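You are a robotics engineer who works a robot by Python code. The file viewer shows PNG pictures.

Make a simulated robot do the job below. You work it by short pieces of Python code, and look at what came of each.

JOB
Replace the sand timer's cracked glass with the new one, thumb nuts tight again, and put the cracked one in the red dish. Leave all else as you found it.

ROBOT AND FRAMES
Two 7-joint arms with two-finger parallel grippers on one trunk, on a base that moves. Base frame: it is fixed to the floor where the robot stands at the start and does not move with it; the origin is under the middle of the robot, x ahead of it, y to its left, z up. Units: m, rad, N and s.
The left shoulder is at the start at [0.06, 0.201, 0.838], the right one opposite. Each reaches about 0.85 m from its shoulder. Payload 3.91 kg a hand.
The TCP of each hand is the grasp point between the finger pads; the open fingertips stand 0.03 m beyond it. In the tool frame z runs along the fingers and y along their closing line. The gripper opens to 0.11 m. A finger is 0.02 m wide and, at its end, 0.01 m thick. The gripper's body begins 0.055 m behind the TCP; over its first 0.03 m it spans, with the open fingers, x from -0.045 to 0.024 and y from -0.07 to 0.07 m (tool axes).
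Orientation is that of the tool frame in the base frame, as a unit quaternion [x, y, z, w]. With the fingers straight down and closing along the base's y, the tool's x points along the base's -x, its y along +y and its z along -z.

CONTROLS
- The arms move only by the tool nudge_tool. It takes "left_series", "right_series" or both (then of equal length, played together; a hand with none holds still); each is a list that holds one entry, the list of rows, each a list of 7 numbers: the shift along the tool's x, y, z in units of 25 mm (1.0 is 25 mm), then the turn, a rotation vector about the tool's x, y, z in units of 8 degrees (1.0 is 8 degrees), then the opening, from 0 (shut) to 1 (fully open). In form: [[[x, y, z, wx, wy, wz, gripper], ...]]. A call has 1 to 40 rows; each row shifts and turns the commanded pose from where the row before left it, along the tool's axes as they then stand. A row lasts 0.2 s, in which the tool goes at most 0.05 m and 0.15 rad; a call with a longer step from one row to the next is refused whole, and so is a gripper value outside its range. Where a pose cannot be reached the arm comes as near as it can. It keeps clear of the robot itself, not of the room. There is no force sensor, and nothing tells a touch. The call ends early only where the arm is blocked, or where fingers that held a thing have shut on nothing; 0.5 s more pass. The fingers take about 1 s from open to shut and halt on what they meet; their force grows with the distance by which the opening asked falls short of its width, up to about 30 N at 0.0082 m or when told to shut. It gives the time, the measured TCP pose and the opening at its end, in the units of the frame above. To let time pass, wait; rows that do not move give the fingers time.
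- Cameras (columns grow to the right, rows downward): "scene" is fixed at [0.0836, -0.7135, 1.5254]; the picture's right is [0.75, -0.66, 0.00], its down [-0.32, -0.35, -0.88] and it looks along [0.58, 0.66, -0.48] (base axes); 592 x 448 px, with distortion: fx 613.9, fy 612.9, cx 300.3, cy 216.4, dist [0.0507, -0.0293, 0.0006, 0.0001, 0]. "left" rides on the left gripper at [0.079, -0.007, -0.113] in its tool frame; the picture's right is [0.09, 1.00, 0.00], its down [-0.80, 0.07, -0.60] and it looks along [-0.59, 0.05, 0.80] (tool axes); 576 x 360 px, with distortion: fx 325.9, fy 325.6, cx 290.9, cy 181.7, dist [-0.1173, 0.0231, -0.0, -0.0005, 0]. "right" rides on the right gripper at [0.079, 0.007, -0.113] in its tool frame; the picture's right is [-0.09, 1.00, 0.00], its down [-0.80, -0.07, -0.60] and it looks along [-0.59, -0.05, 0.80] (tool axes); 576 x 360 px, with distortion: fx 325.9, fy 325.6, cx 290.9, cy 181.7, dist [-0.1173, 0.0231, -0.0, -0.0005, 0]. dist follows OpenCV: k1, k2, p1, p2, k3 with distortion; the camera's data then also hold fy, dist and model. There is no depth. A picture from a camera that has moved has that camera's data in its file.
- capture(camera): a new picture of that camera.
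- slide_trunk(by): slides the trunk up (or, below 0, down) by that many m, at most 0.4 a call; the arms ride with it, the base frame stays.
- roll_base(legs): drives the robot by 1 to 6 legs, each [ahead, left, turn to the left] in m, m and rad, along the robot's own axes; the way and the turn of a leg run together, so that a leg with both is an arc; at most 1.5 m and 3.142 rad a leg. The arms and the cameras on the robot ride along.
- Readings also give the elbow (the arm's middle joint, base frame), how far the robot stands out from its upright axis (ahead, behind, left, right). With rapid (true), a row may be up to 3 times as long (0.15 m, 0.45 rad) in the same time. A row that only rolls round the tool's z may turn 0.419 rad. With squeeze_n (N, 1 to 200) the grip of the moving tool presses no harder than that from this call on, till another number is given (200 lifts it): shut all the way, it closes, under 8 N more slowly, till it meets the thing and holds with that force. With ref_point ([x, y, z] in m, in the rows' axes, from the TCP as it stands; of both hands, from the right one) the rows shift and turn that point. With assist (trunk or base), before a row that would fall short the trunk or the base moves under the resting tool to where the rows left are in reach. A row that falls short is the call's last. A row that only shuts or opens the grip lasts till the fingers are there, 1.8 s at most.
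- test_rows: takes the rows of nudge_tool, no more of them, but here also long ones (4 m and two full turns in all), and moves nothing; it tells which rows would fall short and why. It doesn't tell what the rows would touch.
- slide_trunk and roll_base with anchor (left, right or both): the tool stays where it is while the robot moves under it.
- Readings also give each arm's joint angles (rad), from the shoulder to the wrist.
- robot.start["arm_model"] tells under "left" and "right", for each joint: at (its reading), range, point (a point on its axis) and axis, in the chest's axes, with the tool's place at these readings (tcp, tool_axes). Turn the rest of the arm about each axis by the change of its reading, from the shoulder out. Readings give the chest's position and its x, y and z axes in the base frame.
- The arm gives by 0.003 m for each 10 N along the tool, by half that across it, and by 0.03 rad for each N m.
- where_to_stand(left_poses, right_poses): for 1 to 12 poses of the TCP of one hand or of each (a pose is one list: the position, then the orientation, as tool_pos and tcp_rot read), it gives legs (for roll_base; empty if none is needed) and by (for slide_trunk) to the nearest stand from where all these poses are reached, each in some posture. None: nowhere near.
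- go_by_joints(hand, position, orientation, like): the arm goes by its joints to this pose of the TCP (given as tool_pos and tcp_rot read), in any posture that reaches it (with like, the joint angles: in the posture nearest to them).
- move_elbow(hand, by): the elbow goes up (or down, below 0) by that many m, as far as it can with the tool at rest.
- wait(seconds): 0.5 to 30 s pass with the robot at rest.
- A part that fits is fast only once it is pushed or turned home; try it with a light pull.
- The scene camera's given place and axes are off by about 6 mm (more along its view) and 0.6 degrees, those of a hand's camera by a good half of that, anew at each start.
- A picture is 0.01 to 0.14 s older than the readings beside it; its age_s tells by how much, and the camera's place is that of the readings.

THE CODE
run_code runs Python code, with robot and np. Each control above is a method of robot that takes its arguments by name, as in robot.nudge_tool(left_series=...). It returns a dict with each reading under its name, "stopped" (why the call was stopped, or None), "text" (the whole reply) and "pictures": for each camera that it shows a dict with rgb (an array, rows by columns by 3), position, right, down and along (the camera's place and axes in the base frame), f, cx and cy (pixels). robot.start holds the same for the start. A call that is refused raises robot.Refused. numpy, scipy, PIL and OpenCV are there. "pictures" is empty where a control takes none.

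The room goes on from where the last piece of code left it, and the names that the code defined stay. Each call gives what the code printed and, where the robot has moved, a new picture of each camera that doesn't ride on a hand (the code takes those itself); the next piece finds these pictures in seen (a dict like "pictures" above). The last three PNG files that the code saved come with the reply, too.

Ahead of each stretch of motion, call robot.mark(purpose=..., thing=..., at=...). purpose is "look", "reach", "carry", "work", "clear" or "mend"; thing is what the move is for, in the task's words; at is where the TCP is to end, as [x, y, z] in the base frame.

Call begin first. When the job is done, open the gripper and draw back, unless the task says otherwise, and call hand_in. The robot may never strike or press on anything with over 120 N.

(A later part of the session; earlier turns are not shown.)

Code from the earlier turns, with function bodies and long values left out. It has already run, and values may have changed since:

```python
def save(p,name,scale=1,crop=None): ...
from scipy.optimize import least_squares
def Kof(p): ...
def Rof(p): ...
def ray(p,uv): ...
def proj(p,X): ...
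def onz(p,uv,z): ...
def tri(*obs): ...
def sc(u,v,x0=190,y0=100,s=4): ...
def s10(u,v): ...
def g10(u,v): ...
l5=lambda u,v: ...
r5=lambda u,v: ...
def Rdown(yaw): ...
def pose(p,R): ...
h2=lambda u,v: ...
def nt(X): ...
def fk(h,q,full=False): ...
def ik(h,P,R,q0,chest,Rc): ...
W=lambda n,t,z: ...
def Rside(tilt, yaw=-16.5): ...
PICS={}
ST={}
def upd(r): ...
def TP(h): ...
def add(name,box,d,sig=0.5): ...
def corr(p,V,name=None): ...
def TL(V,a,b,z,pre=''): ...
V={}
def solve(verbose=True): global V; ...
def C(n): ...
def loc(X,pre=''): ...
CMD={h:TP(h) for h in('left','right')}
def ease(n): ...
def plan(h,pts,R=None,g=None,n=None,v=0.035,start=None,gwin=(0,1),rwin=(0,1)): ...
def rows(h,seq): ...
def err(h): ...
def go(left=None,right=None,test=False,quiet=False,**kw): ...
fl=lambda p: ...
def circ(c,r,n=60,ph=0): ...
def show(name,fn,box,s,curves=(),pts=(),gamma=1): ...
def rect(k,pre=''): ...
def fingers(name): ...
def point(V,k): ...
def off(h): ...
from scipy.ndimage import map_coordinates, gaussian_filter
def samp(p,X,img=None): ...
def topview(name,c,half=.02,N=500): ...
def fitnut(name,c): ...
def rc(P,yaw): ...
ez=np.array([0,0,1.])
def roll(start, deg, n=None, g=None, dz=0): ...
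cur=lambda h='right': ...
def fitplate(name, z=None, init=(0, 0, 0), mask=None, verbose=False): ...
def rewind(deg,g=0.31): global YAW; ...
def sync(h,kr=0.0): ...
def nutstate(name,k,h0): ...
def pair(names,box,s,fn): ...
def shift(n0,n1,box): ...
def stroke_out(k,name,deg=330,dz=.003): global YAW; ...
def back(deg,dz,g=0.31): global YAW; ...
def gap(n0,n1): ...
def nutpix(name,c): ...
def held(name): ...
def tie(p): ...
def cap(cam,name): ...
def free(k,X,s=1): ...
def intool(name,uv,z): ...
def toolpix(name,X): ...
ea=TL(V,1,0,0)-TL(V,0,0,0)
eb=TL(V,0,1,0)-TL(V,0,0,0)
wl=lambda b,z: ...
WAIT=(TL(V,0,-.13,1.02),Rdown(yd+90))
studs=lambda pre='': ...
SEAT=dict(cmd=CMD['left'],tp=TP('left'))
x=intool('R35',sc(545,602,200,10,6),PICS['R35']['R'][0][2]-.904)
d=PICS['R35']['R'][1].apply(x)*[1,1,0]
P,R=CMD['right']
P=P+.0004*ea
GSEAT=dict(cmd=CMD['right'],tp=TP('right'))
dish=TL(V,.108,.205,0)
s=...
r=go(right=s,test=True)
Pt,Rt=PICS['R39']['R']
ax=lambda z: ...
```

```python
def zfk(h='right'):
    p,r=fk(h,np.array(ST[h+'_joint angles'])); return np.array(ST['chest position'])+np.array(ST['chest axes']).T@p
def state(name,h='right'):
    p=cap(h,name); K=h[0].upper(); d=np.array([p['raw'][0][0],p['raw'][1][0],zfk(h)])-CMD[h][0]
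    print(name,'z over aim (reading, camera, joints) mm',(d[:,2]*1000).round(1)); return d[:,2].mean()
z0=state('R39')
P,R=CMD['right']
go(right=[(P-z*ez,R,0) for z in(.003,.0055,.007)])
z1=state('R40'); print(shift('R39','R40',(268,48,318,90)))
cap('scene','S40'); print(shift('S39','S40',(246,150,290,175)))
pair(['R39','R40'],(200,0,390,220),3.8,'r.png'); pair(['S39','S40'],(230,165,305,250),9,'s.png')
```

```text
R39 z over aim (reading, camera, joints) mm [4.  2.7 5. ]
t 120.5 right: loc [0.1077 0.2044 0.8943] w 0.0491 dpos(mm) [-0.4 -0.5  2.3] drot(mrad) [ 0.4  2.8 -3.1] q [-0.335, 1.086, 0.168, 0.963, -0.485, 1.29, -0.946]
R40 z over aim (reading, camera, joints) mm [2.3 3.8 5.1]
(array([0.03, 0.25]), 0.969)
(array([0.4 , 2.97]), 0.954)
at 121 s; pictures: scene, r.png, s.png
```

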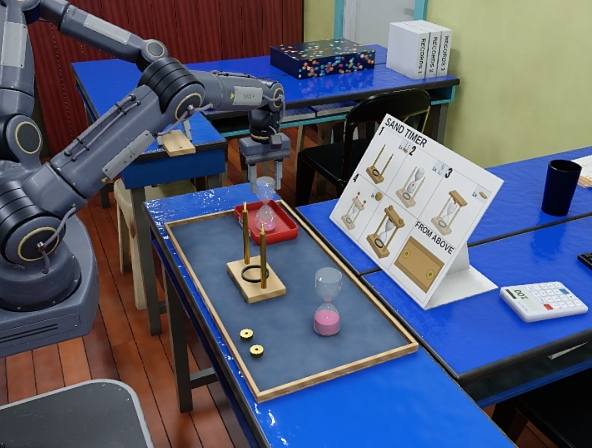

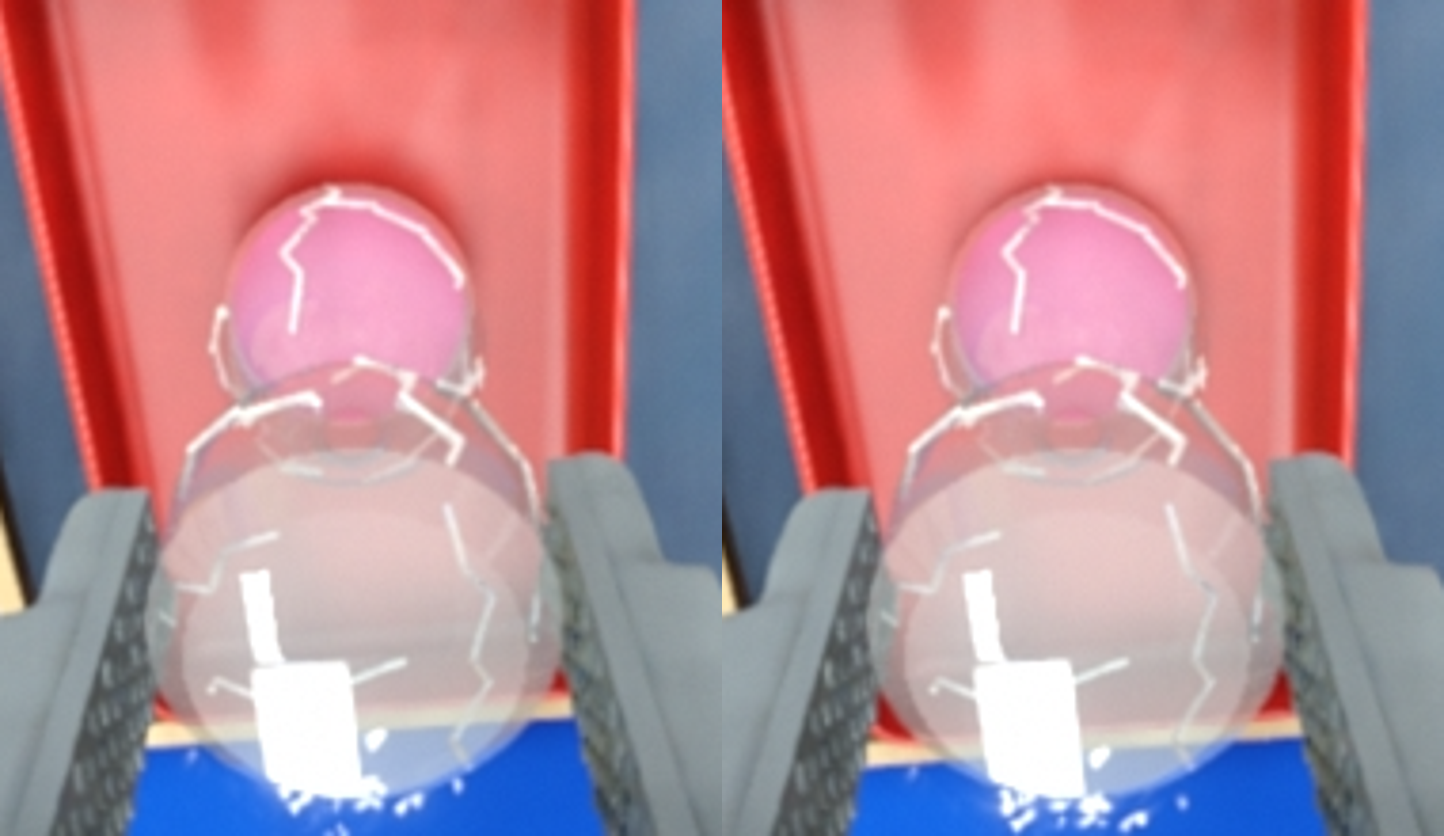

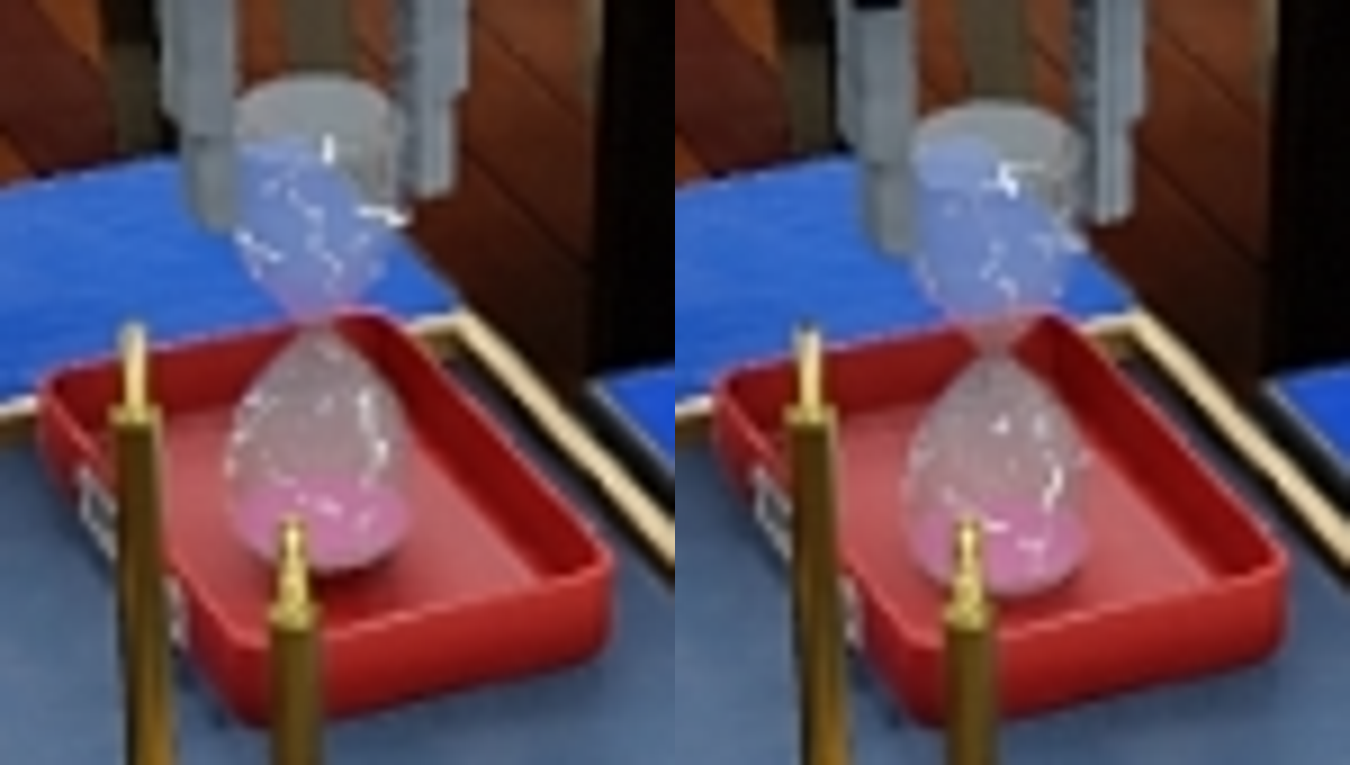

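```python
P,R=CMD['right']; P=P-.0018*ez
go(right=[(P,R,0),(P,R,0)]); state('R41')
robot.mark(purpose='clear',thing='cracked glass',at=fl(P))
go(right=[(P,R,0.64)]); cap('right','R42')
G=np.array([V['gx'],V['gy'],0]); dR_=np.array([-.0006,.0006,.0037])
robot.mark(purpose='reach',thing='new glass',at=fl(G+.891*ez))
s=plan('right',[dish+.935*ez,TL(V,.105,.15,.975),TL(V,.08,-.13,.975),G+.935*ez-dR_],None,0.64,n=18)
go(right=s)
cap('right','R43'); cap('scene','S43')
Pt,Rt=PICS['R43']['R']; ax=lambda z: Pt+Rt.apply([0,0,Pt[2]-z])
show('R43','r.png',(200,0,390,200),5,[circ(ax(.884),.0245),circ(ax(.758),.0245),circ(ax(V['sz']),.0235)]); save(PICS['S43'],'s.png',6,(210,160,360,360))
pair(['R41','R42'],(200,0,390,220),3.8,'r2.png')
```

```text
t 121.0 right: loc [0.1075 0.2058 0.8954] w 0.0491 dpos(mm) [-0.2  0.9  5.2] drot(mrad) [ 0.4  2.8 -3.1] q [-0.335, 1.086, 0.168, 0.965, -0.485, 1.286, -0.944]
R41 z over aim (reading, camera, joints) mm [5.2 4.5 6.4]
t 122.2 right: loc [0.1067 0.205  0.8935] w 0.0705 dpos(mm) [-1.2  0.4  3.3] drot(mrad) [-6.  -2.  -3.1] q [-0.339, 1.082, 0.162, 0.977, -0.49, 1.278, -0.939]
t 126.8 right: loc [ 0.0716 -0.1985  0.9355] w 0.0705 dpos(mm) [0.6 1.2 4.2] drot(mrad) [-4.4 -0.8 -1.5] q [0.337, 0.642, 0.112, 1.187, -0.431, 1.25, -1.679]
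at 127 s; pictures: scene, r.png, s.png, r2.png
```

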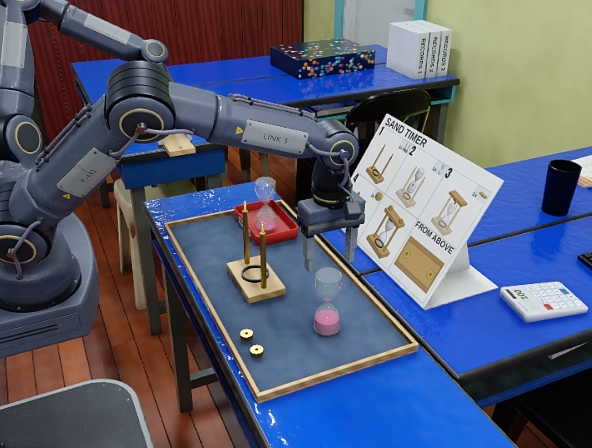

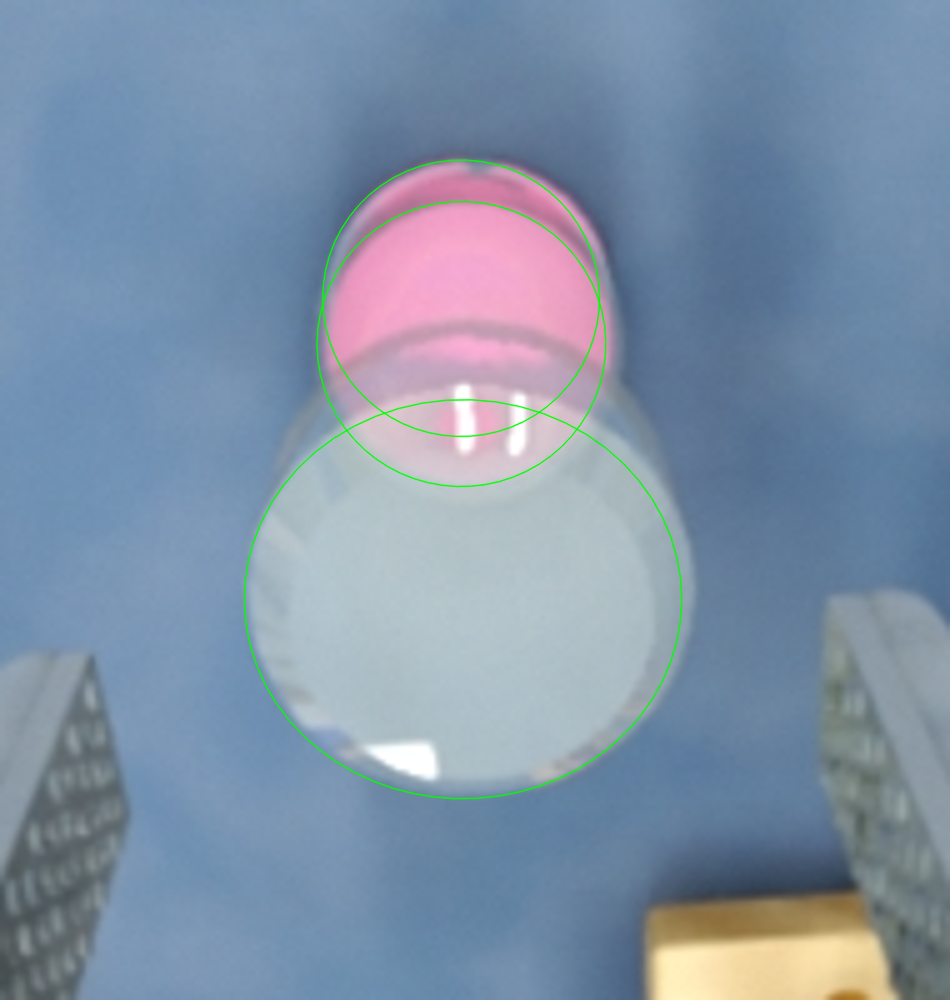

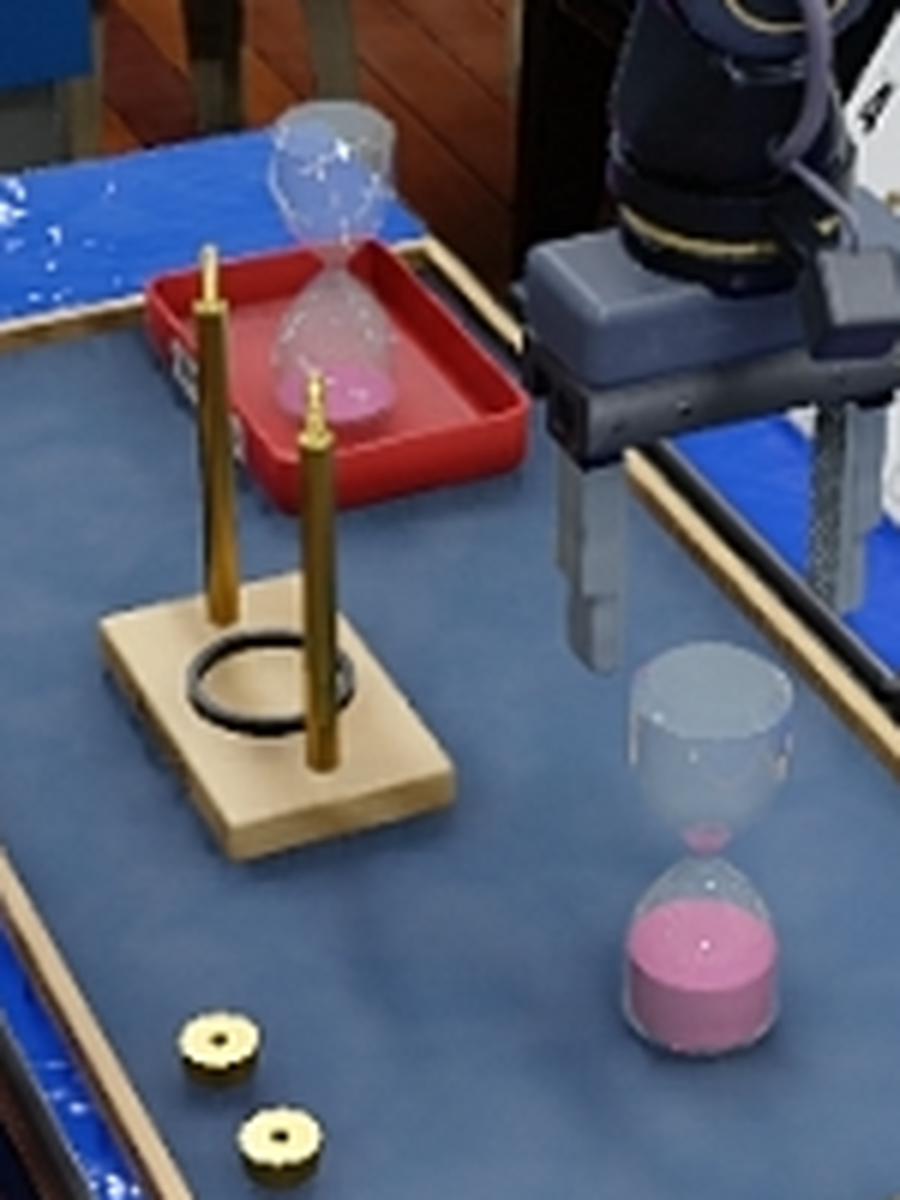

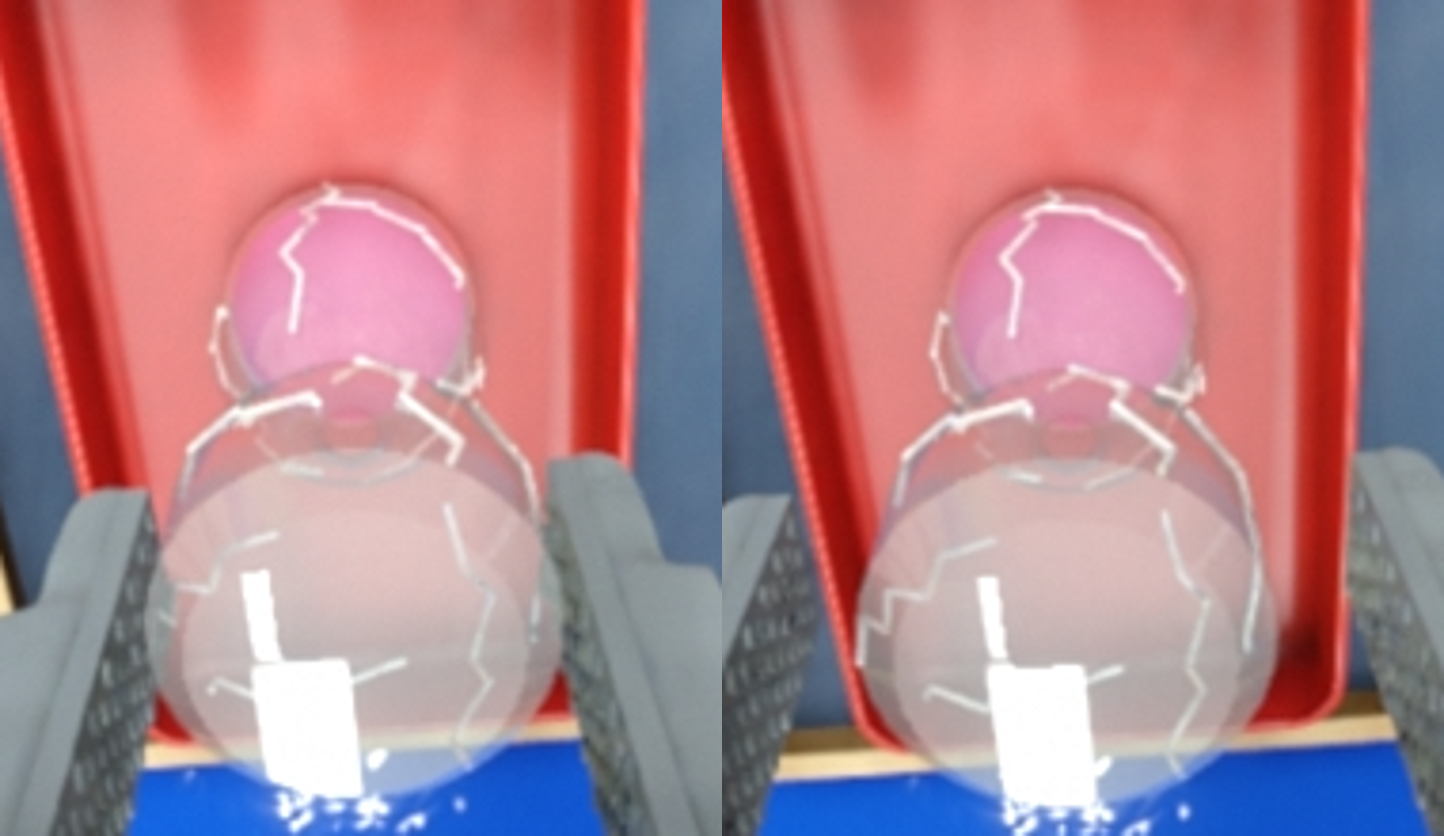

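```python
P,R=CMD['right']; P=P-.0009*ea-.0007*eb; P[2]=.8877
go(right=plan('right',P,None,0.54,n=5))
cap('right','R44')
Pt,Rt=PICS['R44']['R']; ax=lambda z: Pt+Rt.apply([0,0,Pt[2]-z])
show('R44','r.png',(200,0,390,220),4,[circ(ax(.884),.0245),circ(ax(.758),.0245),circ(ax(V['sz']),.0235)])
go(right=[(P,R,0.0)],squeeze_n=10)
state('R45'); pair(['R37','R45'],(200,0,390,220),3.8,'r2.png')
```

```text
t 128.2 right: loc [ 0.0697 -0.2005  0.892 ] w 0.0612 dpos(mm) [-0.8  0.3  4.3] drot(mrad) [-2.4  3.2 -4.3] q [0.36, 0.693, 0.099, 1.239, -0.443, 1.148, -1.667]
t 129.7 right: loc [ 0.07   -0.2004  0.8921] w 0.0497 dpos(mm) [-0.5  0.3  4.4] drot(mrad) [-1.2  1.6 -4.3] q [0.36, 0.693, 0.099, 1.237, -0.443, 1.148, -1.669]
R45 z over aim (reading, camera, joints) mm [4.4 4.8 5.3]
at 130 s; pictures: scene, r.png, r2.png
```

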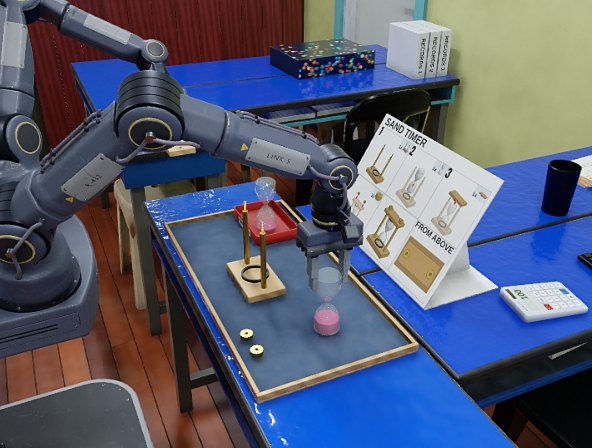

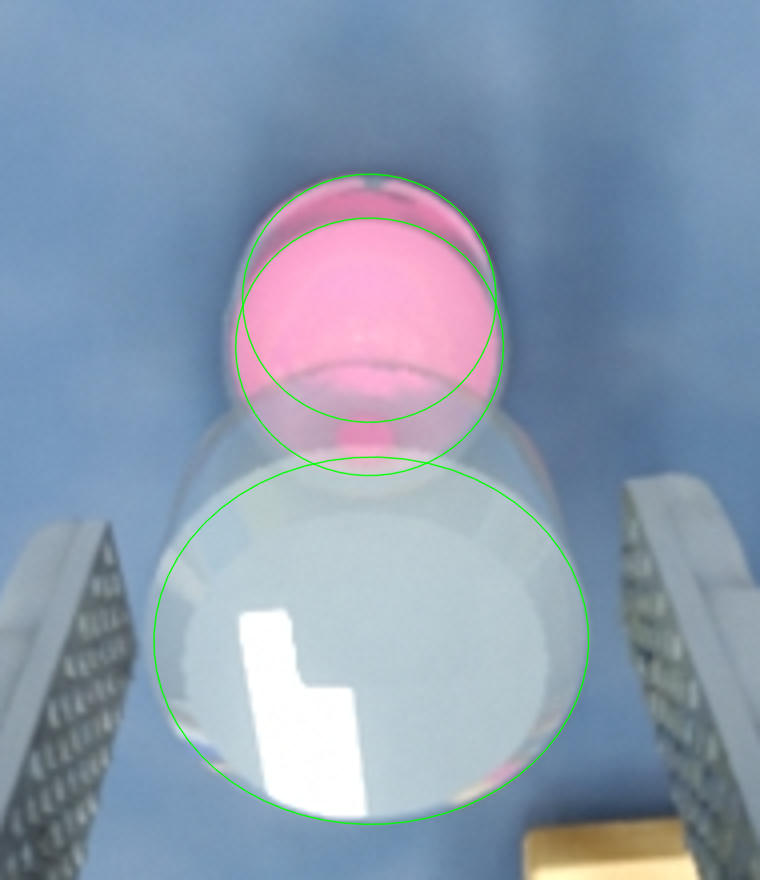

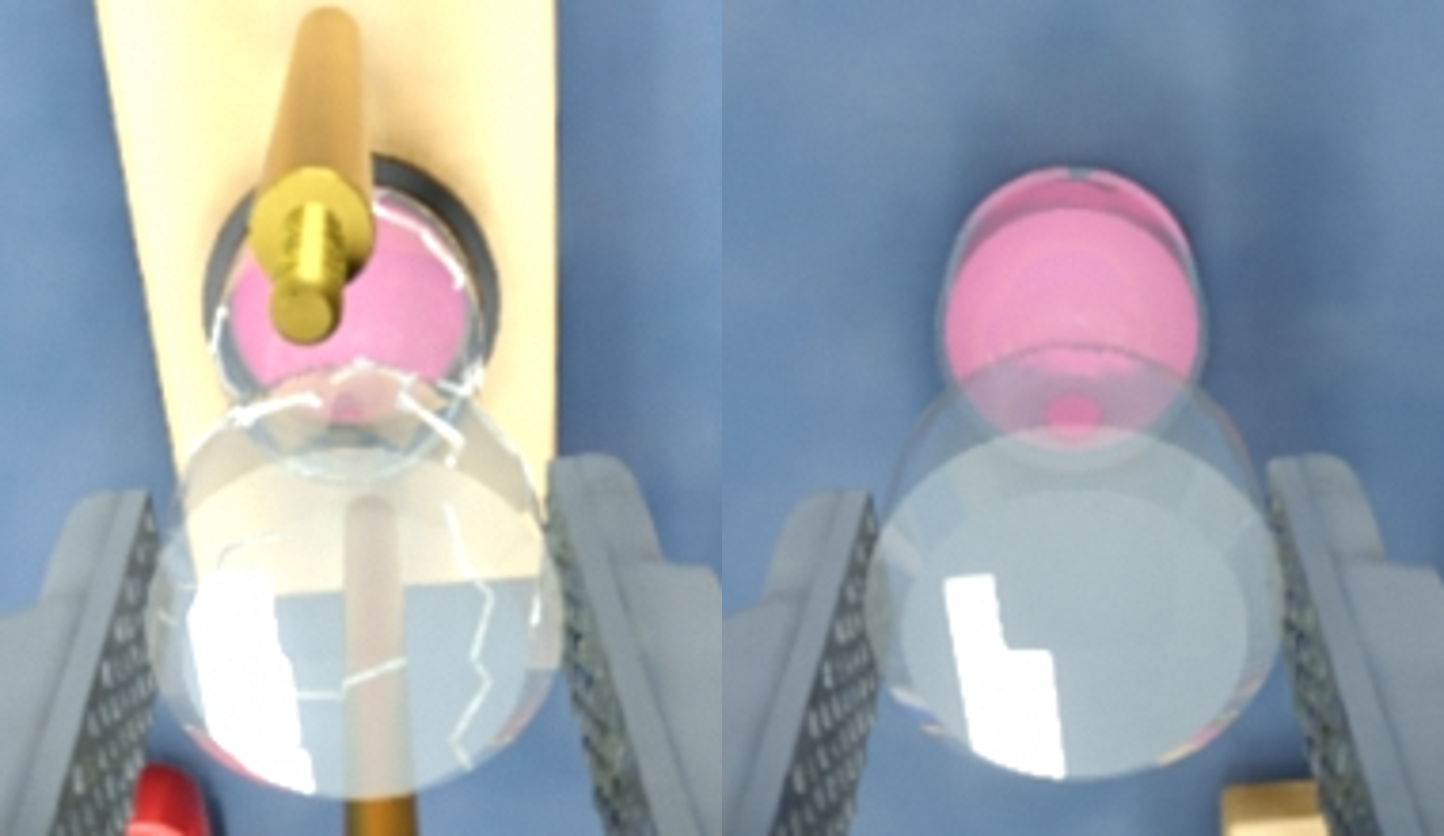

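```python
Pg=GSEAT['cmd'][0]+.0015*eb; 
robot.mark(purpose='carry',thing='new glass',at=fl(Pg+.004*ez))
s=plan('right',[TL(V,.072,-.19,.915),TL(V,.078,-.07,.93),TL(V,.06,-.01,.93),TL(V,.025,-.001,.928),Pg+.012*ez],None,0,n=15)
go(right=s); state('R46'); cap('scene','S46')
def fitcirc(name,c,r0,arc=(0,360),band=.002,fixr=False,sel=None,per_pic=True):
    p=C(name); a=np.radians(np.arange(arc[0],arc[1],3.)); c=np.array(c,float); 
    if sel is not None: a=a[sel(np.degrees(a))]
    for it in range(3):
        rr=np.linspace(r0-band,r0+band,41)
        X=c+np.outer(np.cos(a),rr)[...,None]*ea+np.outer(np.sin(a),rr)[...,None]*eb
        g=np.linalg.norm(gaussian_filter(samp(p,X),(0,3,0),order=(0,1,0),mode='nearest'),axis=2)
        w=np.clip(g-0.7*g.max(1,keepdims=True),0,None); r=(w*rr).sum(1)/(w.sum(1)+1e-9)
        A=np.c_[np.ones_like(a),np.cos(a),np.sin(a)]
        x=least_squares(lambda x:np.r_[(A@x-r)*1000,(x[0]-r0)*(1e5 if fixr else 0)],[r0,0,0],loss='cauchy',f_scale=.25).x; c+=x[1]*ea+x[2]*eb; r0=x[0]
    return c,r0
Pt,Rt=PICS['R45']['R']; cs,rs=fitcirc('R45',Pt+Rt.apply([0,0,Pt[2]-V['sz']]),.0235,(165,375)); SAND=Rt.inv().apply(cs-Pt); print('sand in tool',SAND,rs)
ct,rt=fitcirc('R45',Pt+Rt.apply([0,0,Pt[2]-.884]),.0245,sel=lambda a:(abs(a-90)<55)|(abs(a-270)<55)); GTOP=Rt.inv().apply(ct-Pt); print('top in tool',GTOP,rt)
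Pt,Rt=PICS['R46']['R']; ax=lambda z: Pt+Rt.apply([SAND[0],SAND[1],Pt[2]-z]); print('axis at ring',loc(ax(.78)))
show('R46','r.png',(200,0,390,220),5,[circ(ax(.782),.0295),circ(Pt+Rt.apply(SAND),rs),circ(ax(.9106)-.05*eb,.0055),circ(ax(.932)-.05*eb,.002),circ(ax(.777)-.05*eb,.0055),circ(ax(.777)+.05*eb,.0055)])
pair(['S38','S46'],(215,185,305,310),7,'s.png')
```

```text
t 133.2 right: loc [0.0023 0.0006 0.9224] w 0.0497 dpos(mm) [1.4 0.2 3.2] drot(mrad) [-1.2  1.6 -5.9] q [-0.021, 0.522, 0.129, 1.674, -0.48, 1.051, -1.154]
R46 z over aim (reading, camera, joints) mm [3.2 3.2 5.5]
sand in tool [-0.0002 -0.0003  0.1068] 0.02339691680225263
top in tool [0.0008 0.0003 0.0083] 0.024756916175204043
axis at ring [0.0015 0.0006 0.78  ]
at 133 s; pictures: scene, r.png, s.png
```

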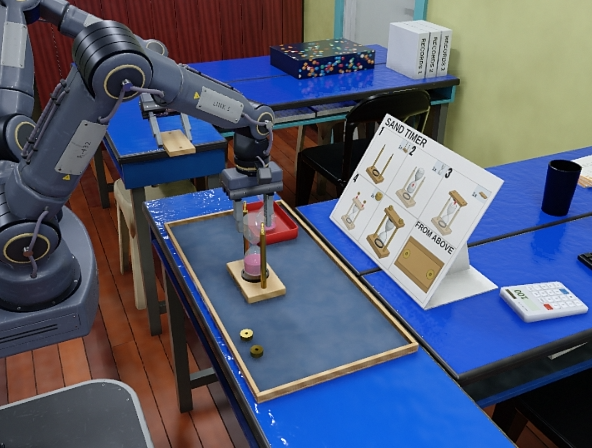

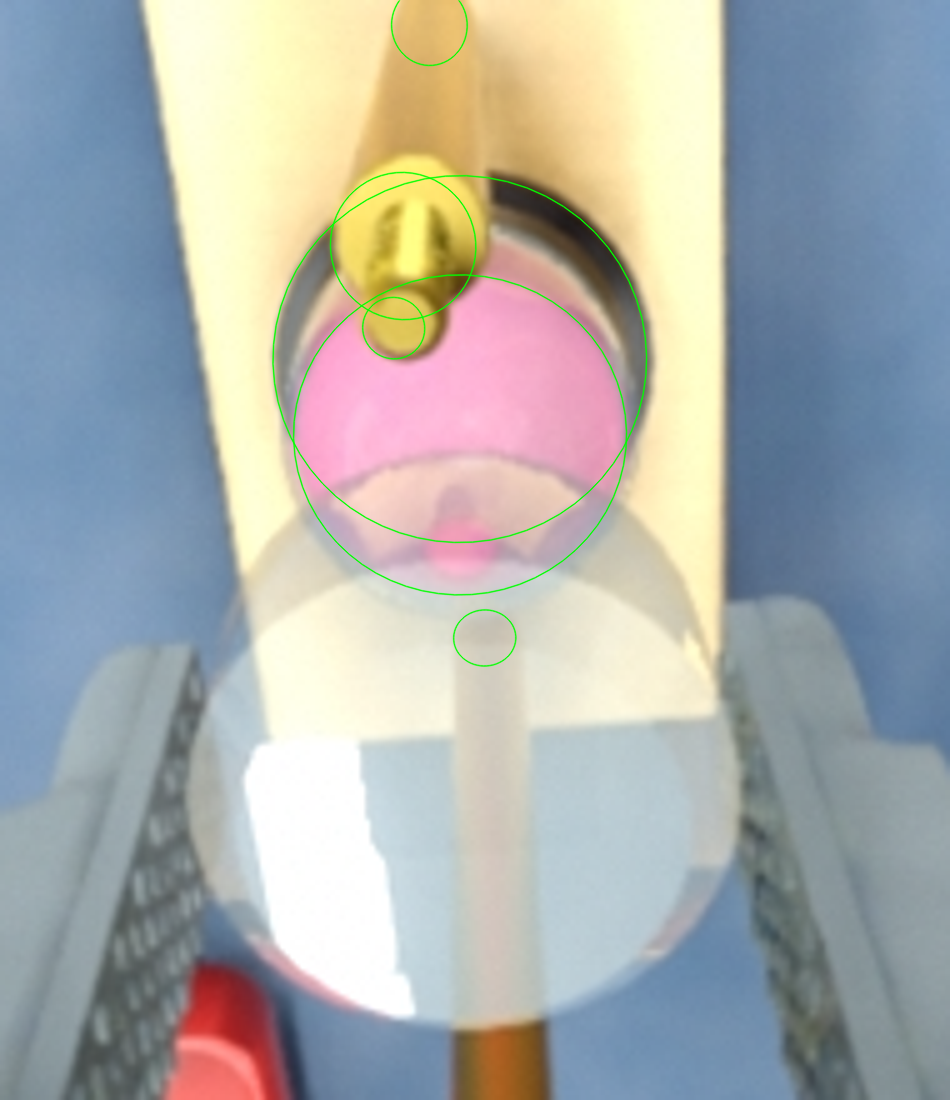

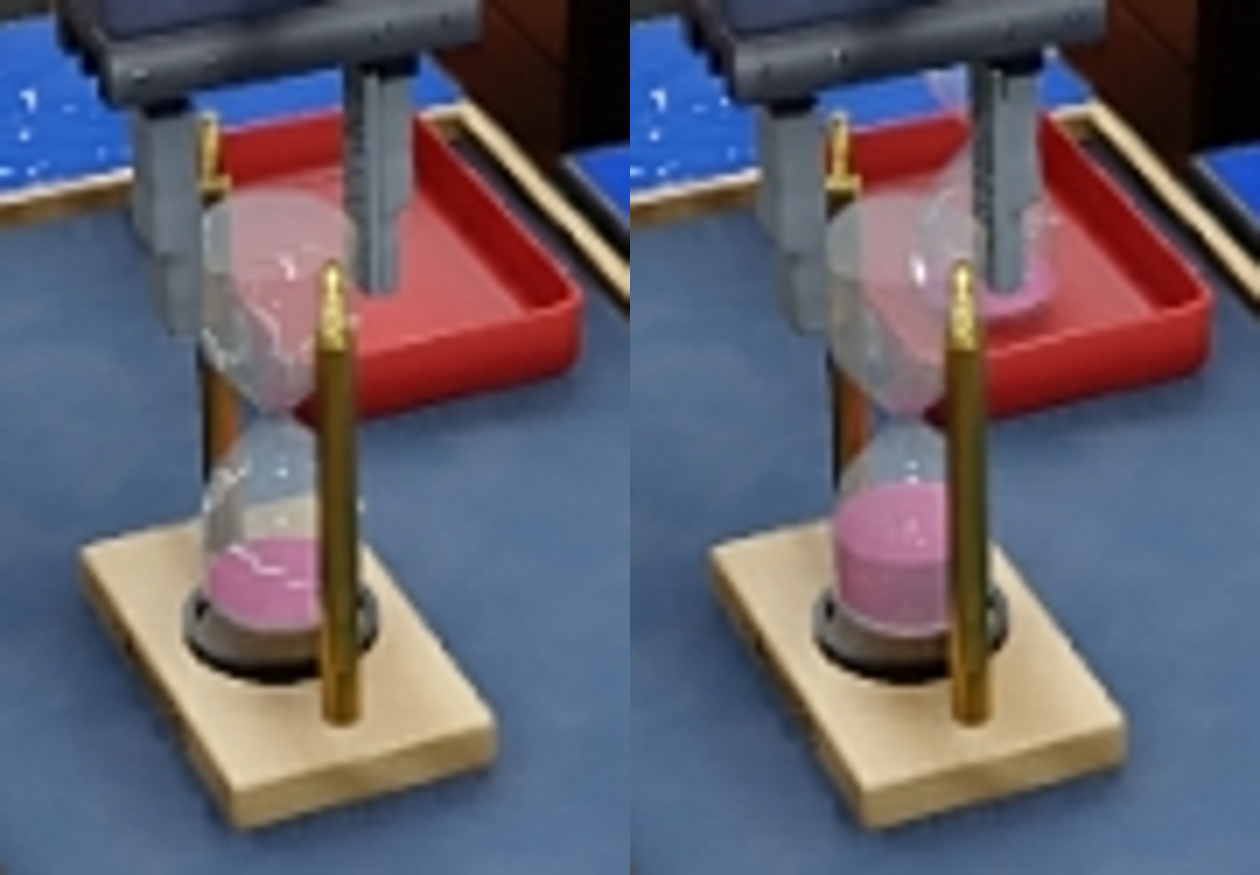

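```python
P,R=CMD['right']; P=P-.0005*ea-.0005*eb
go(right=[(P-z*ez,R,0) for z in(.002,.005,.008,.0105,.012)]); state('R47'); cap('scene','S47')
Pt,Rt=PICS['R47']['R']; ax=lambda z: Pt+Rt.apply([SAND[0],SAND[1],Pt[2]-z]); print('axis at ring',loc(ax(.78)),Pt[2],PICS['R37']['R'][0][2])
print(shift('S37','S47',(242,286,292,308)),shift('S37','S47',(226,188,280,205)))
show('R47','r.png',(200,0,390,220),5,[circ(ax(.782),.0295),circ(Pt+Rt.apply(SAND),rs)])
pair(['S37','S47'],(215,185,305,310),7,'s.png')
```

```text
t 134.5 right: loc [-0.0005  0.0011  0.9114] w 0.0497 dpos(mm) [-0.5  1.9  4.2] drot(mrad) [ 0.4  2.8 -3.1] q [-0.014, 0.538, 0.124, 1.689, -0.489, 1.019, -1.152]
R47 z over aim (reading, camera, joints) mm [4.2 5.6 5.9]
axis at ring [-0.0005  0.0008  0.78  ] 0.9120825516075475 0.9107678607550458
(array([0.02, 0.02]), 0.999) (array([-0.57, -0.35]), 0.954)
at 135 s; pictures: scene, r.png, s.png
```

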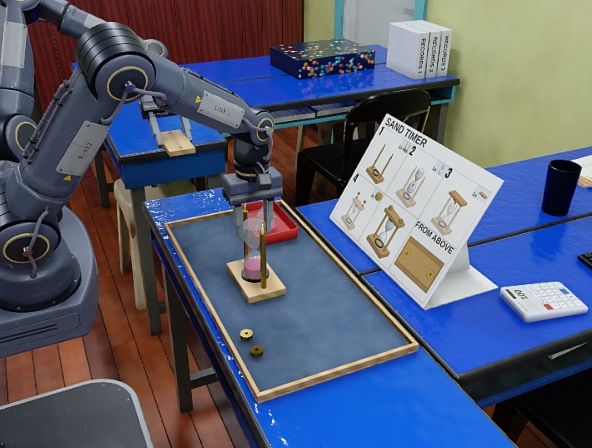

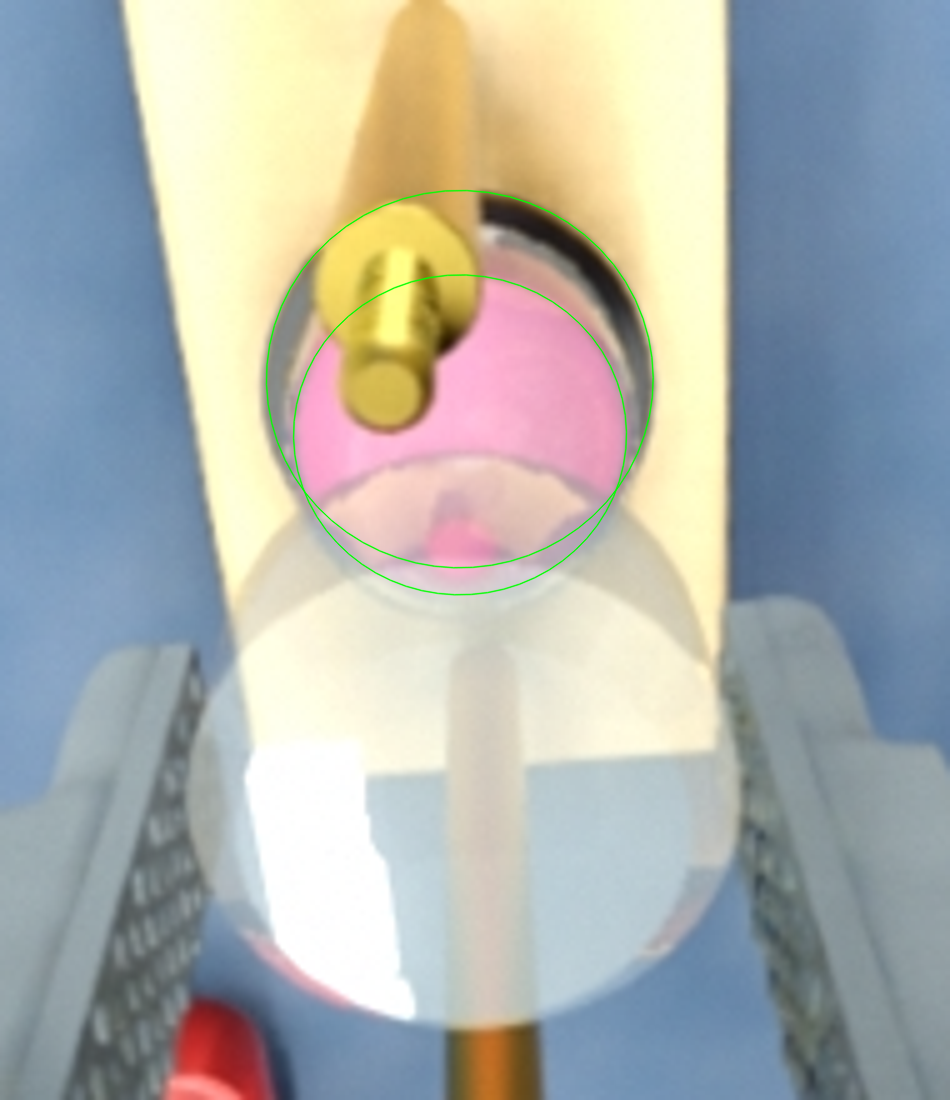

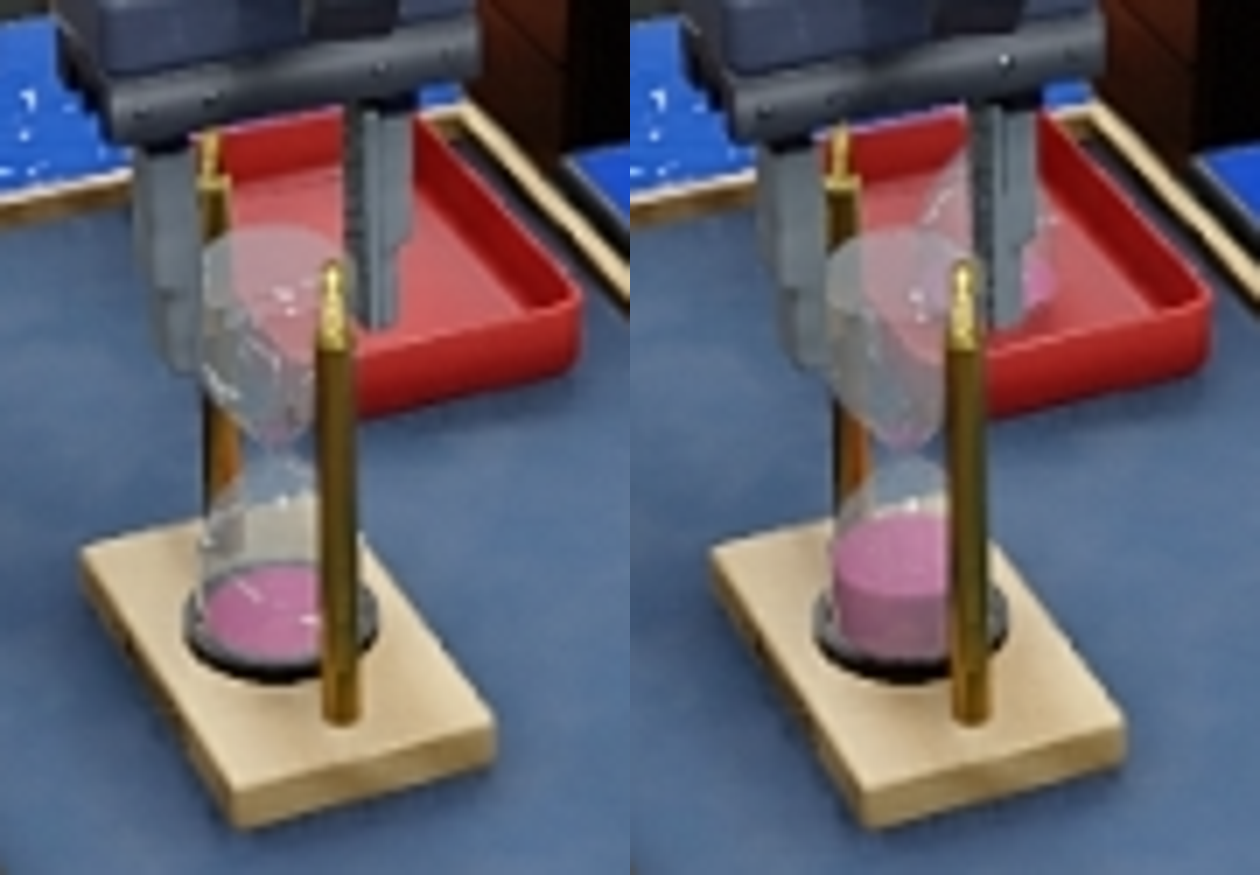

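```python
P,R=CMD['right']; robot.mark(purpose='work',thing='new glass',at=fl(P))
go(right=[(P-.0015*ez,R,0),(P-.0015*ez,R,0)]); state('R48')
robot.mark(purpose='clear',thing='new glass',at=fl(WAIT[0]))
go(right=[(*CMD['right'],0.68)]); cap('right','R49'); cap('scene','S49')
sR=plan('right',[TL(V,0,-.001,.945),TL(V,0,-.025,.99),WAIT[0]],WAIT[1],0.68,n=10)
Ps,Rs=SEAT['cmd']
sL=[cur('left')]*3+plan('left',[Ps+.058*ez+.05*eb,Ps+.048*ez],None,0,n=12)
sL+=[(Ps+z*ez,Rs,0) for z in(.040,.031,.0265)]
robot.mark(purpose='carry',thing='top plate',at=fl(Ps))
go(sL,sR)
cap('right','R50'); state('L50','left'); cap('scene','S50')
print('base',shift('S34','S50',(242,286,292,308)),'in R',shift('R34','R50',(250,80,345,115)),'plate in L',shift('L34','L50',(290,115,325,145)))
pair(['R34','R50'],(240,80,360,230),6,'r.png'); pair(['L34','L50'],(190,0,440,220),2.9,'l.png'); pair(['S34','S50'],(215,170,305,310),7,'s.png')
```

```text
t 135.0 right: loc [-0.0001  0.001   0.9114] w 0.0497 dpos(mm) [-0.2  1.7  5.7] drot(mrad) [ 2.   4.  -3.1] q [-0.012, 0.539, 0.124, 1.688, -0.487, 1.021, -1.154]
R48 z over aim (reading, camera, joints) mm [5.7 7.  7. ]
t 136.0 right: loc [-0.0006  0.0006  0.91  ] w 0.0748 dpos(mm) [-0.8  1.5  4.3] drot(mrad) [-1.2  1.6 -3.1] q [-0.014, 0.539, 0.122, 1.693, -0.49, 1.014, -1.15]
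t 140.7 left: loc [-0.      0.0232  0.9552] w 0.0596 dpos(mm) [-1.1  0.6 -0.1] drot(mrad) [-0.6 -1.6  2.7] q [-0.182, 0.937, 0.56, 1.452, -0.087, 0.623, -1.025]
t 140.7 right: loc [-0.0007 -0.1305  1.0238] w 0.0748 dpos(mm) [-0.8 -0.2  3.8] drot(mrad) [ 0.4  2.8 -3.1] q [0.169, 0.337, 0.103, 1.456, -0.394, 1.34, -1.538]
L50 z over aim (reading, camera, joints) mm [-0.1  1.5  1.6]
base (array([-0.04,  0.03]), 0.998) in R (array([-0.62, -0.17]), 0.998) plate in L (array([0.1 , 0.01]), 0.999)
at 141 s; pictures: scene, r.png, l.png, s.png
```

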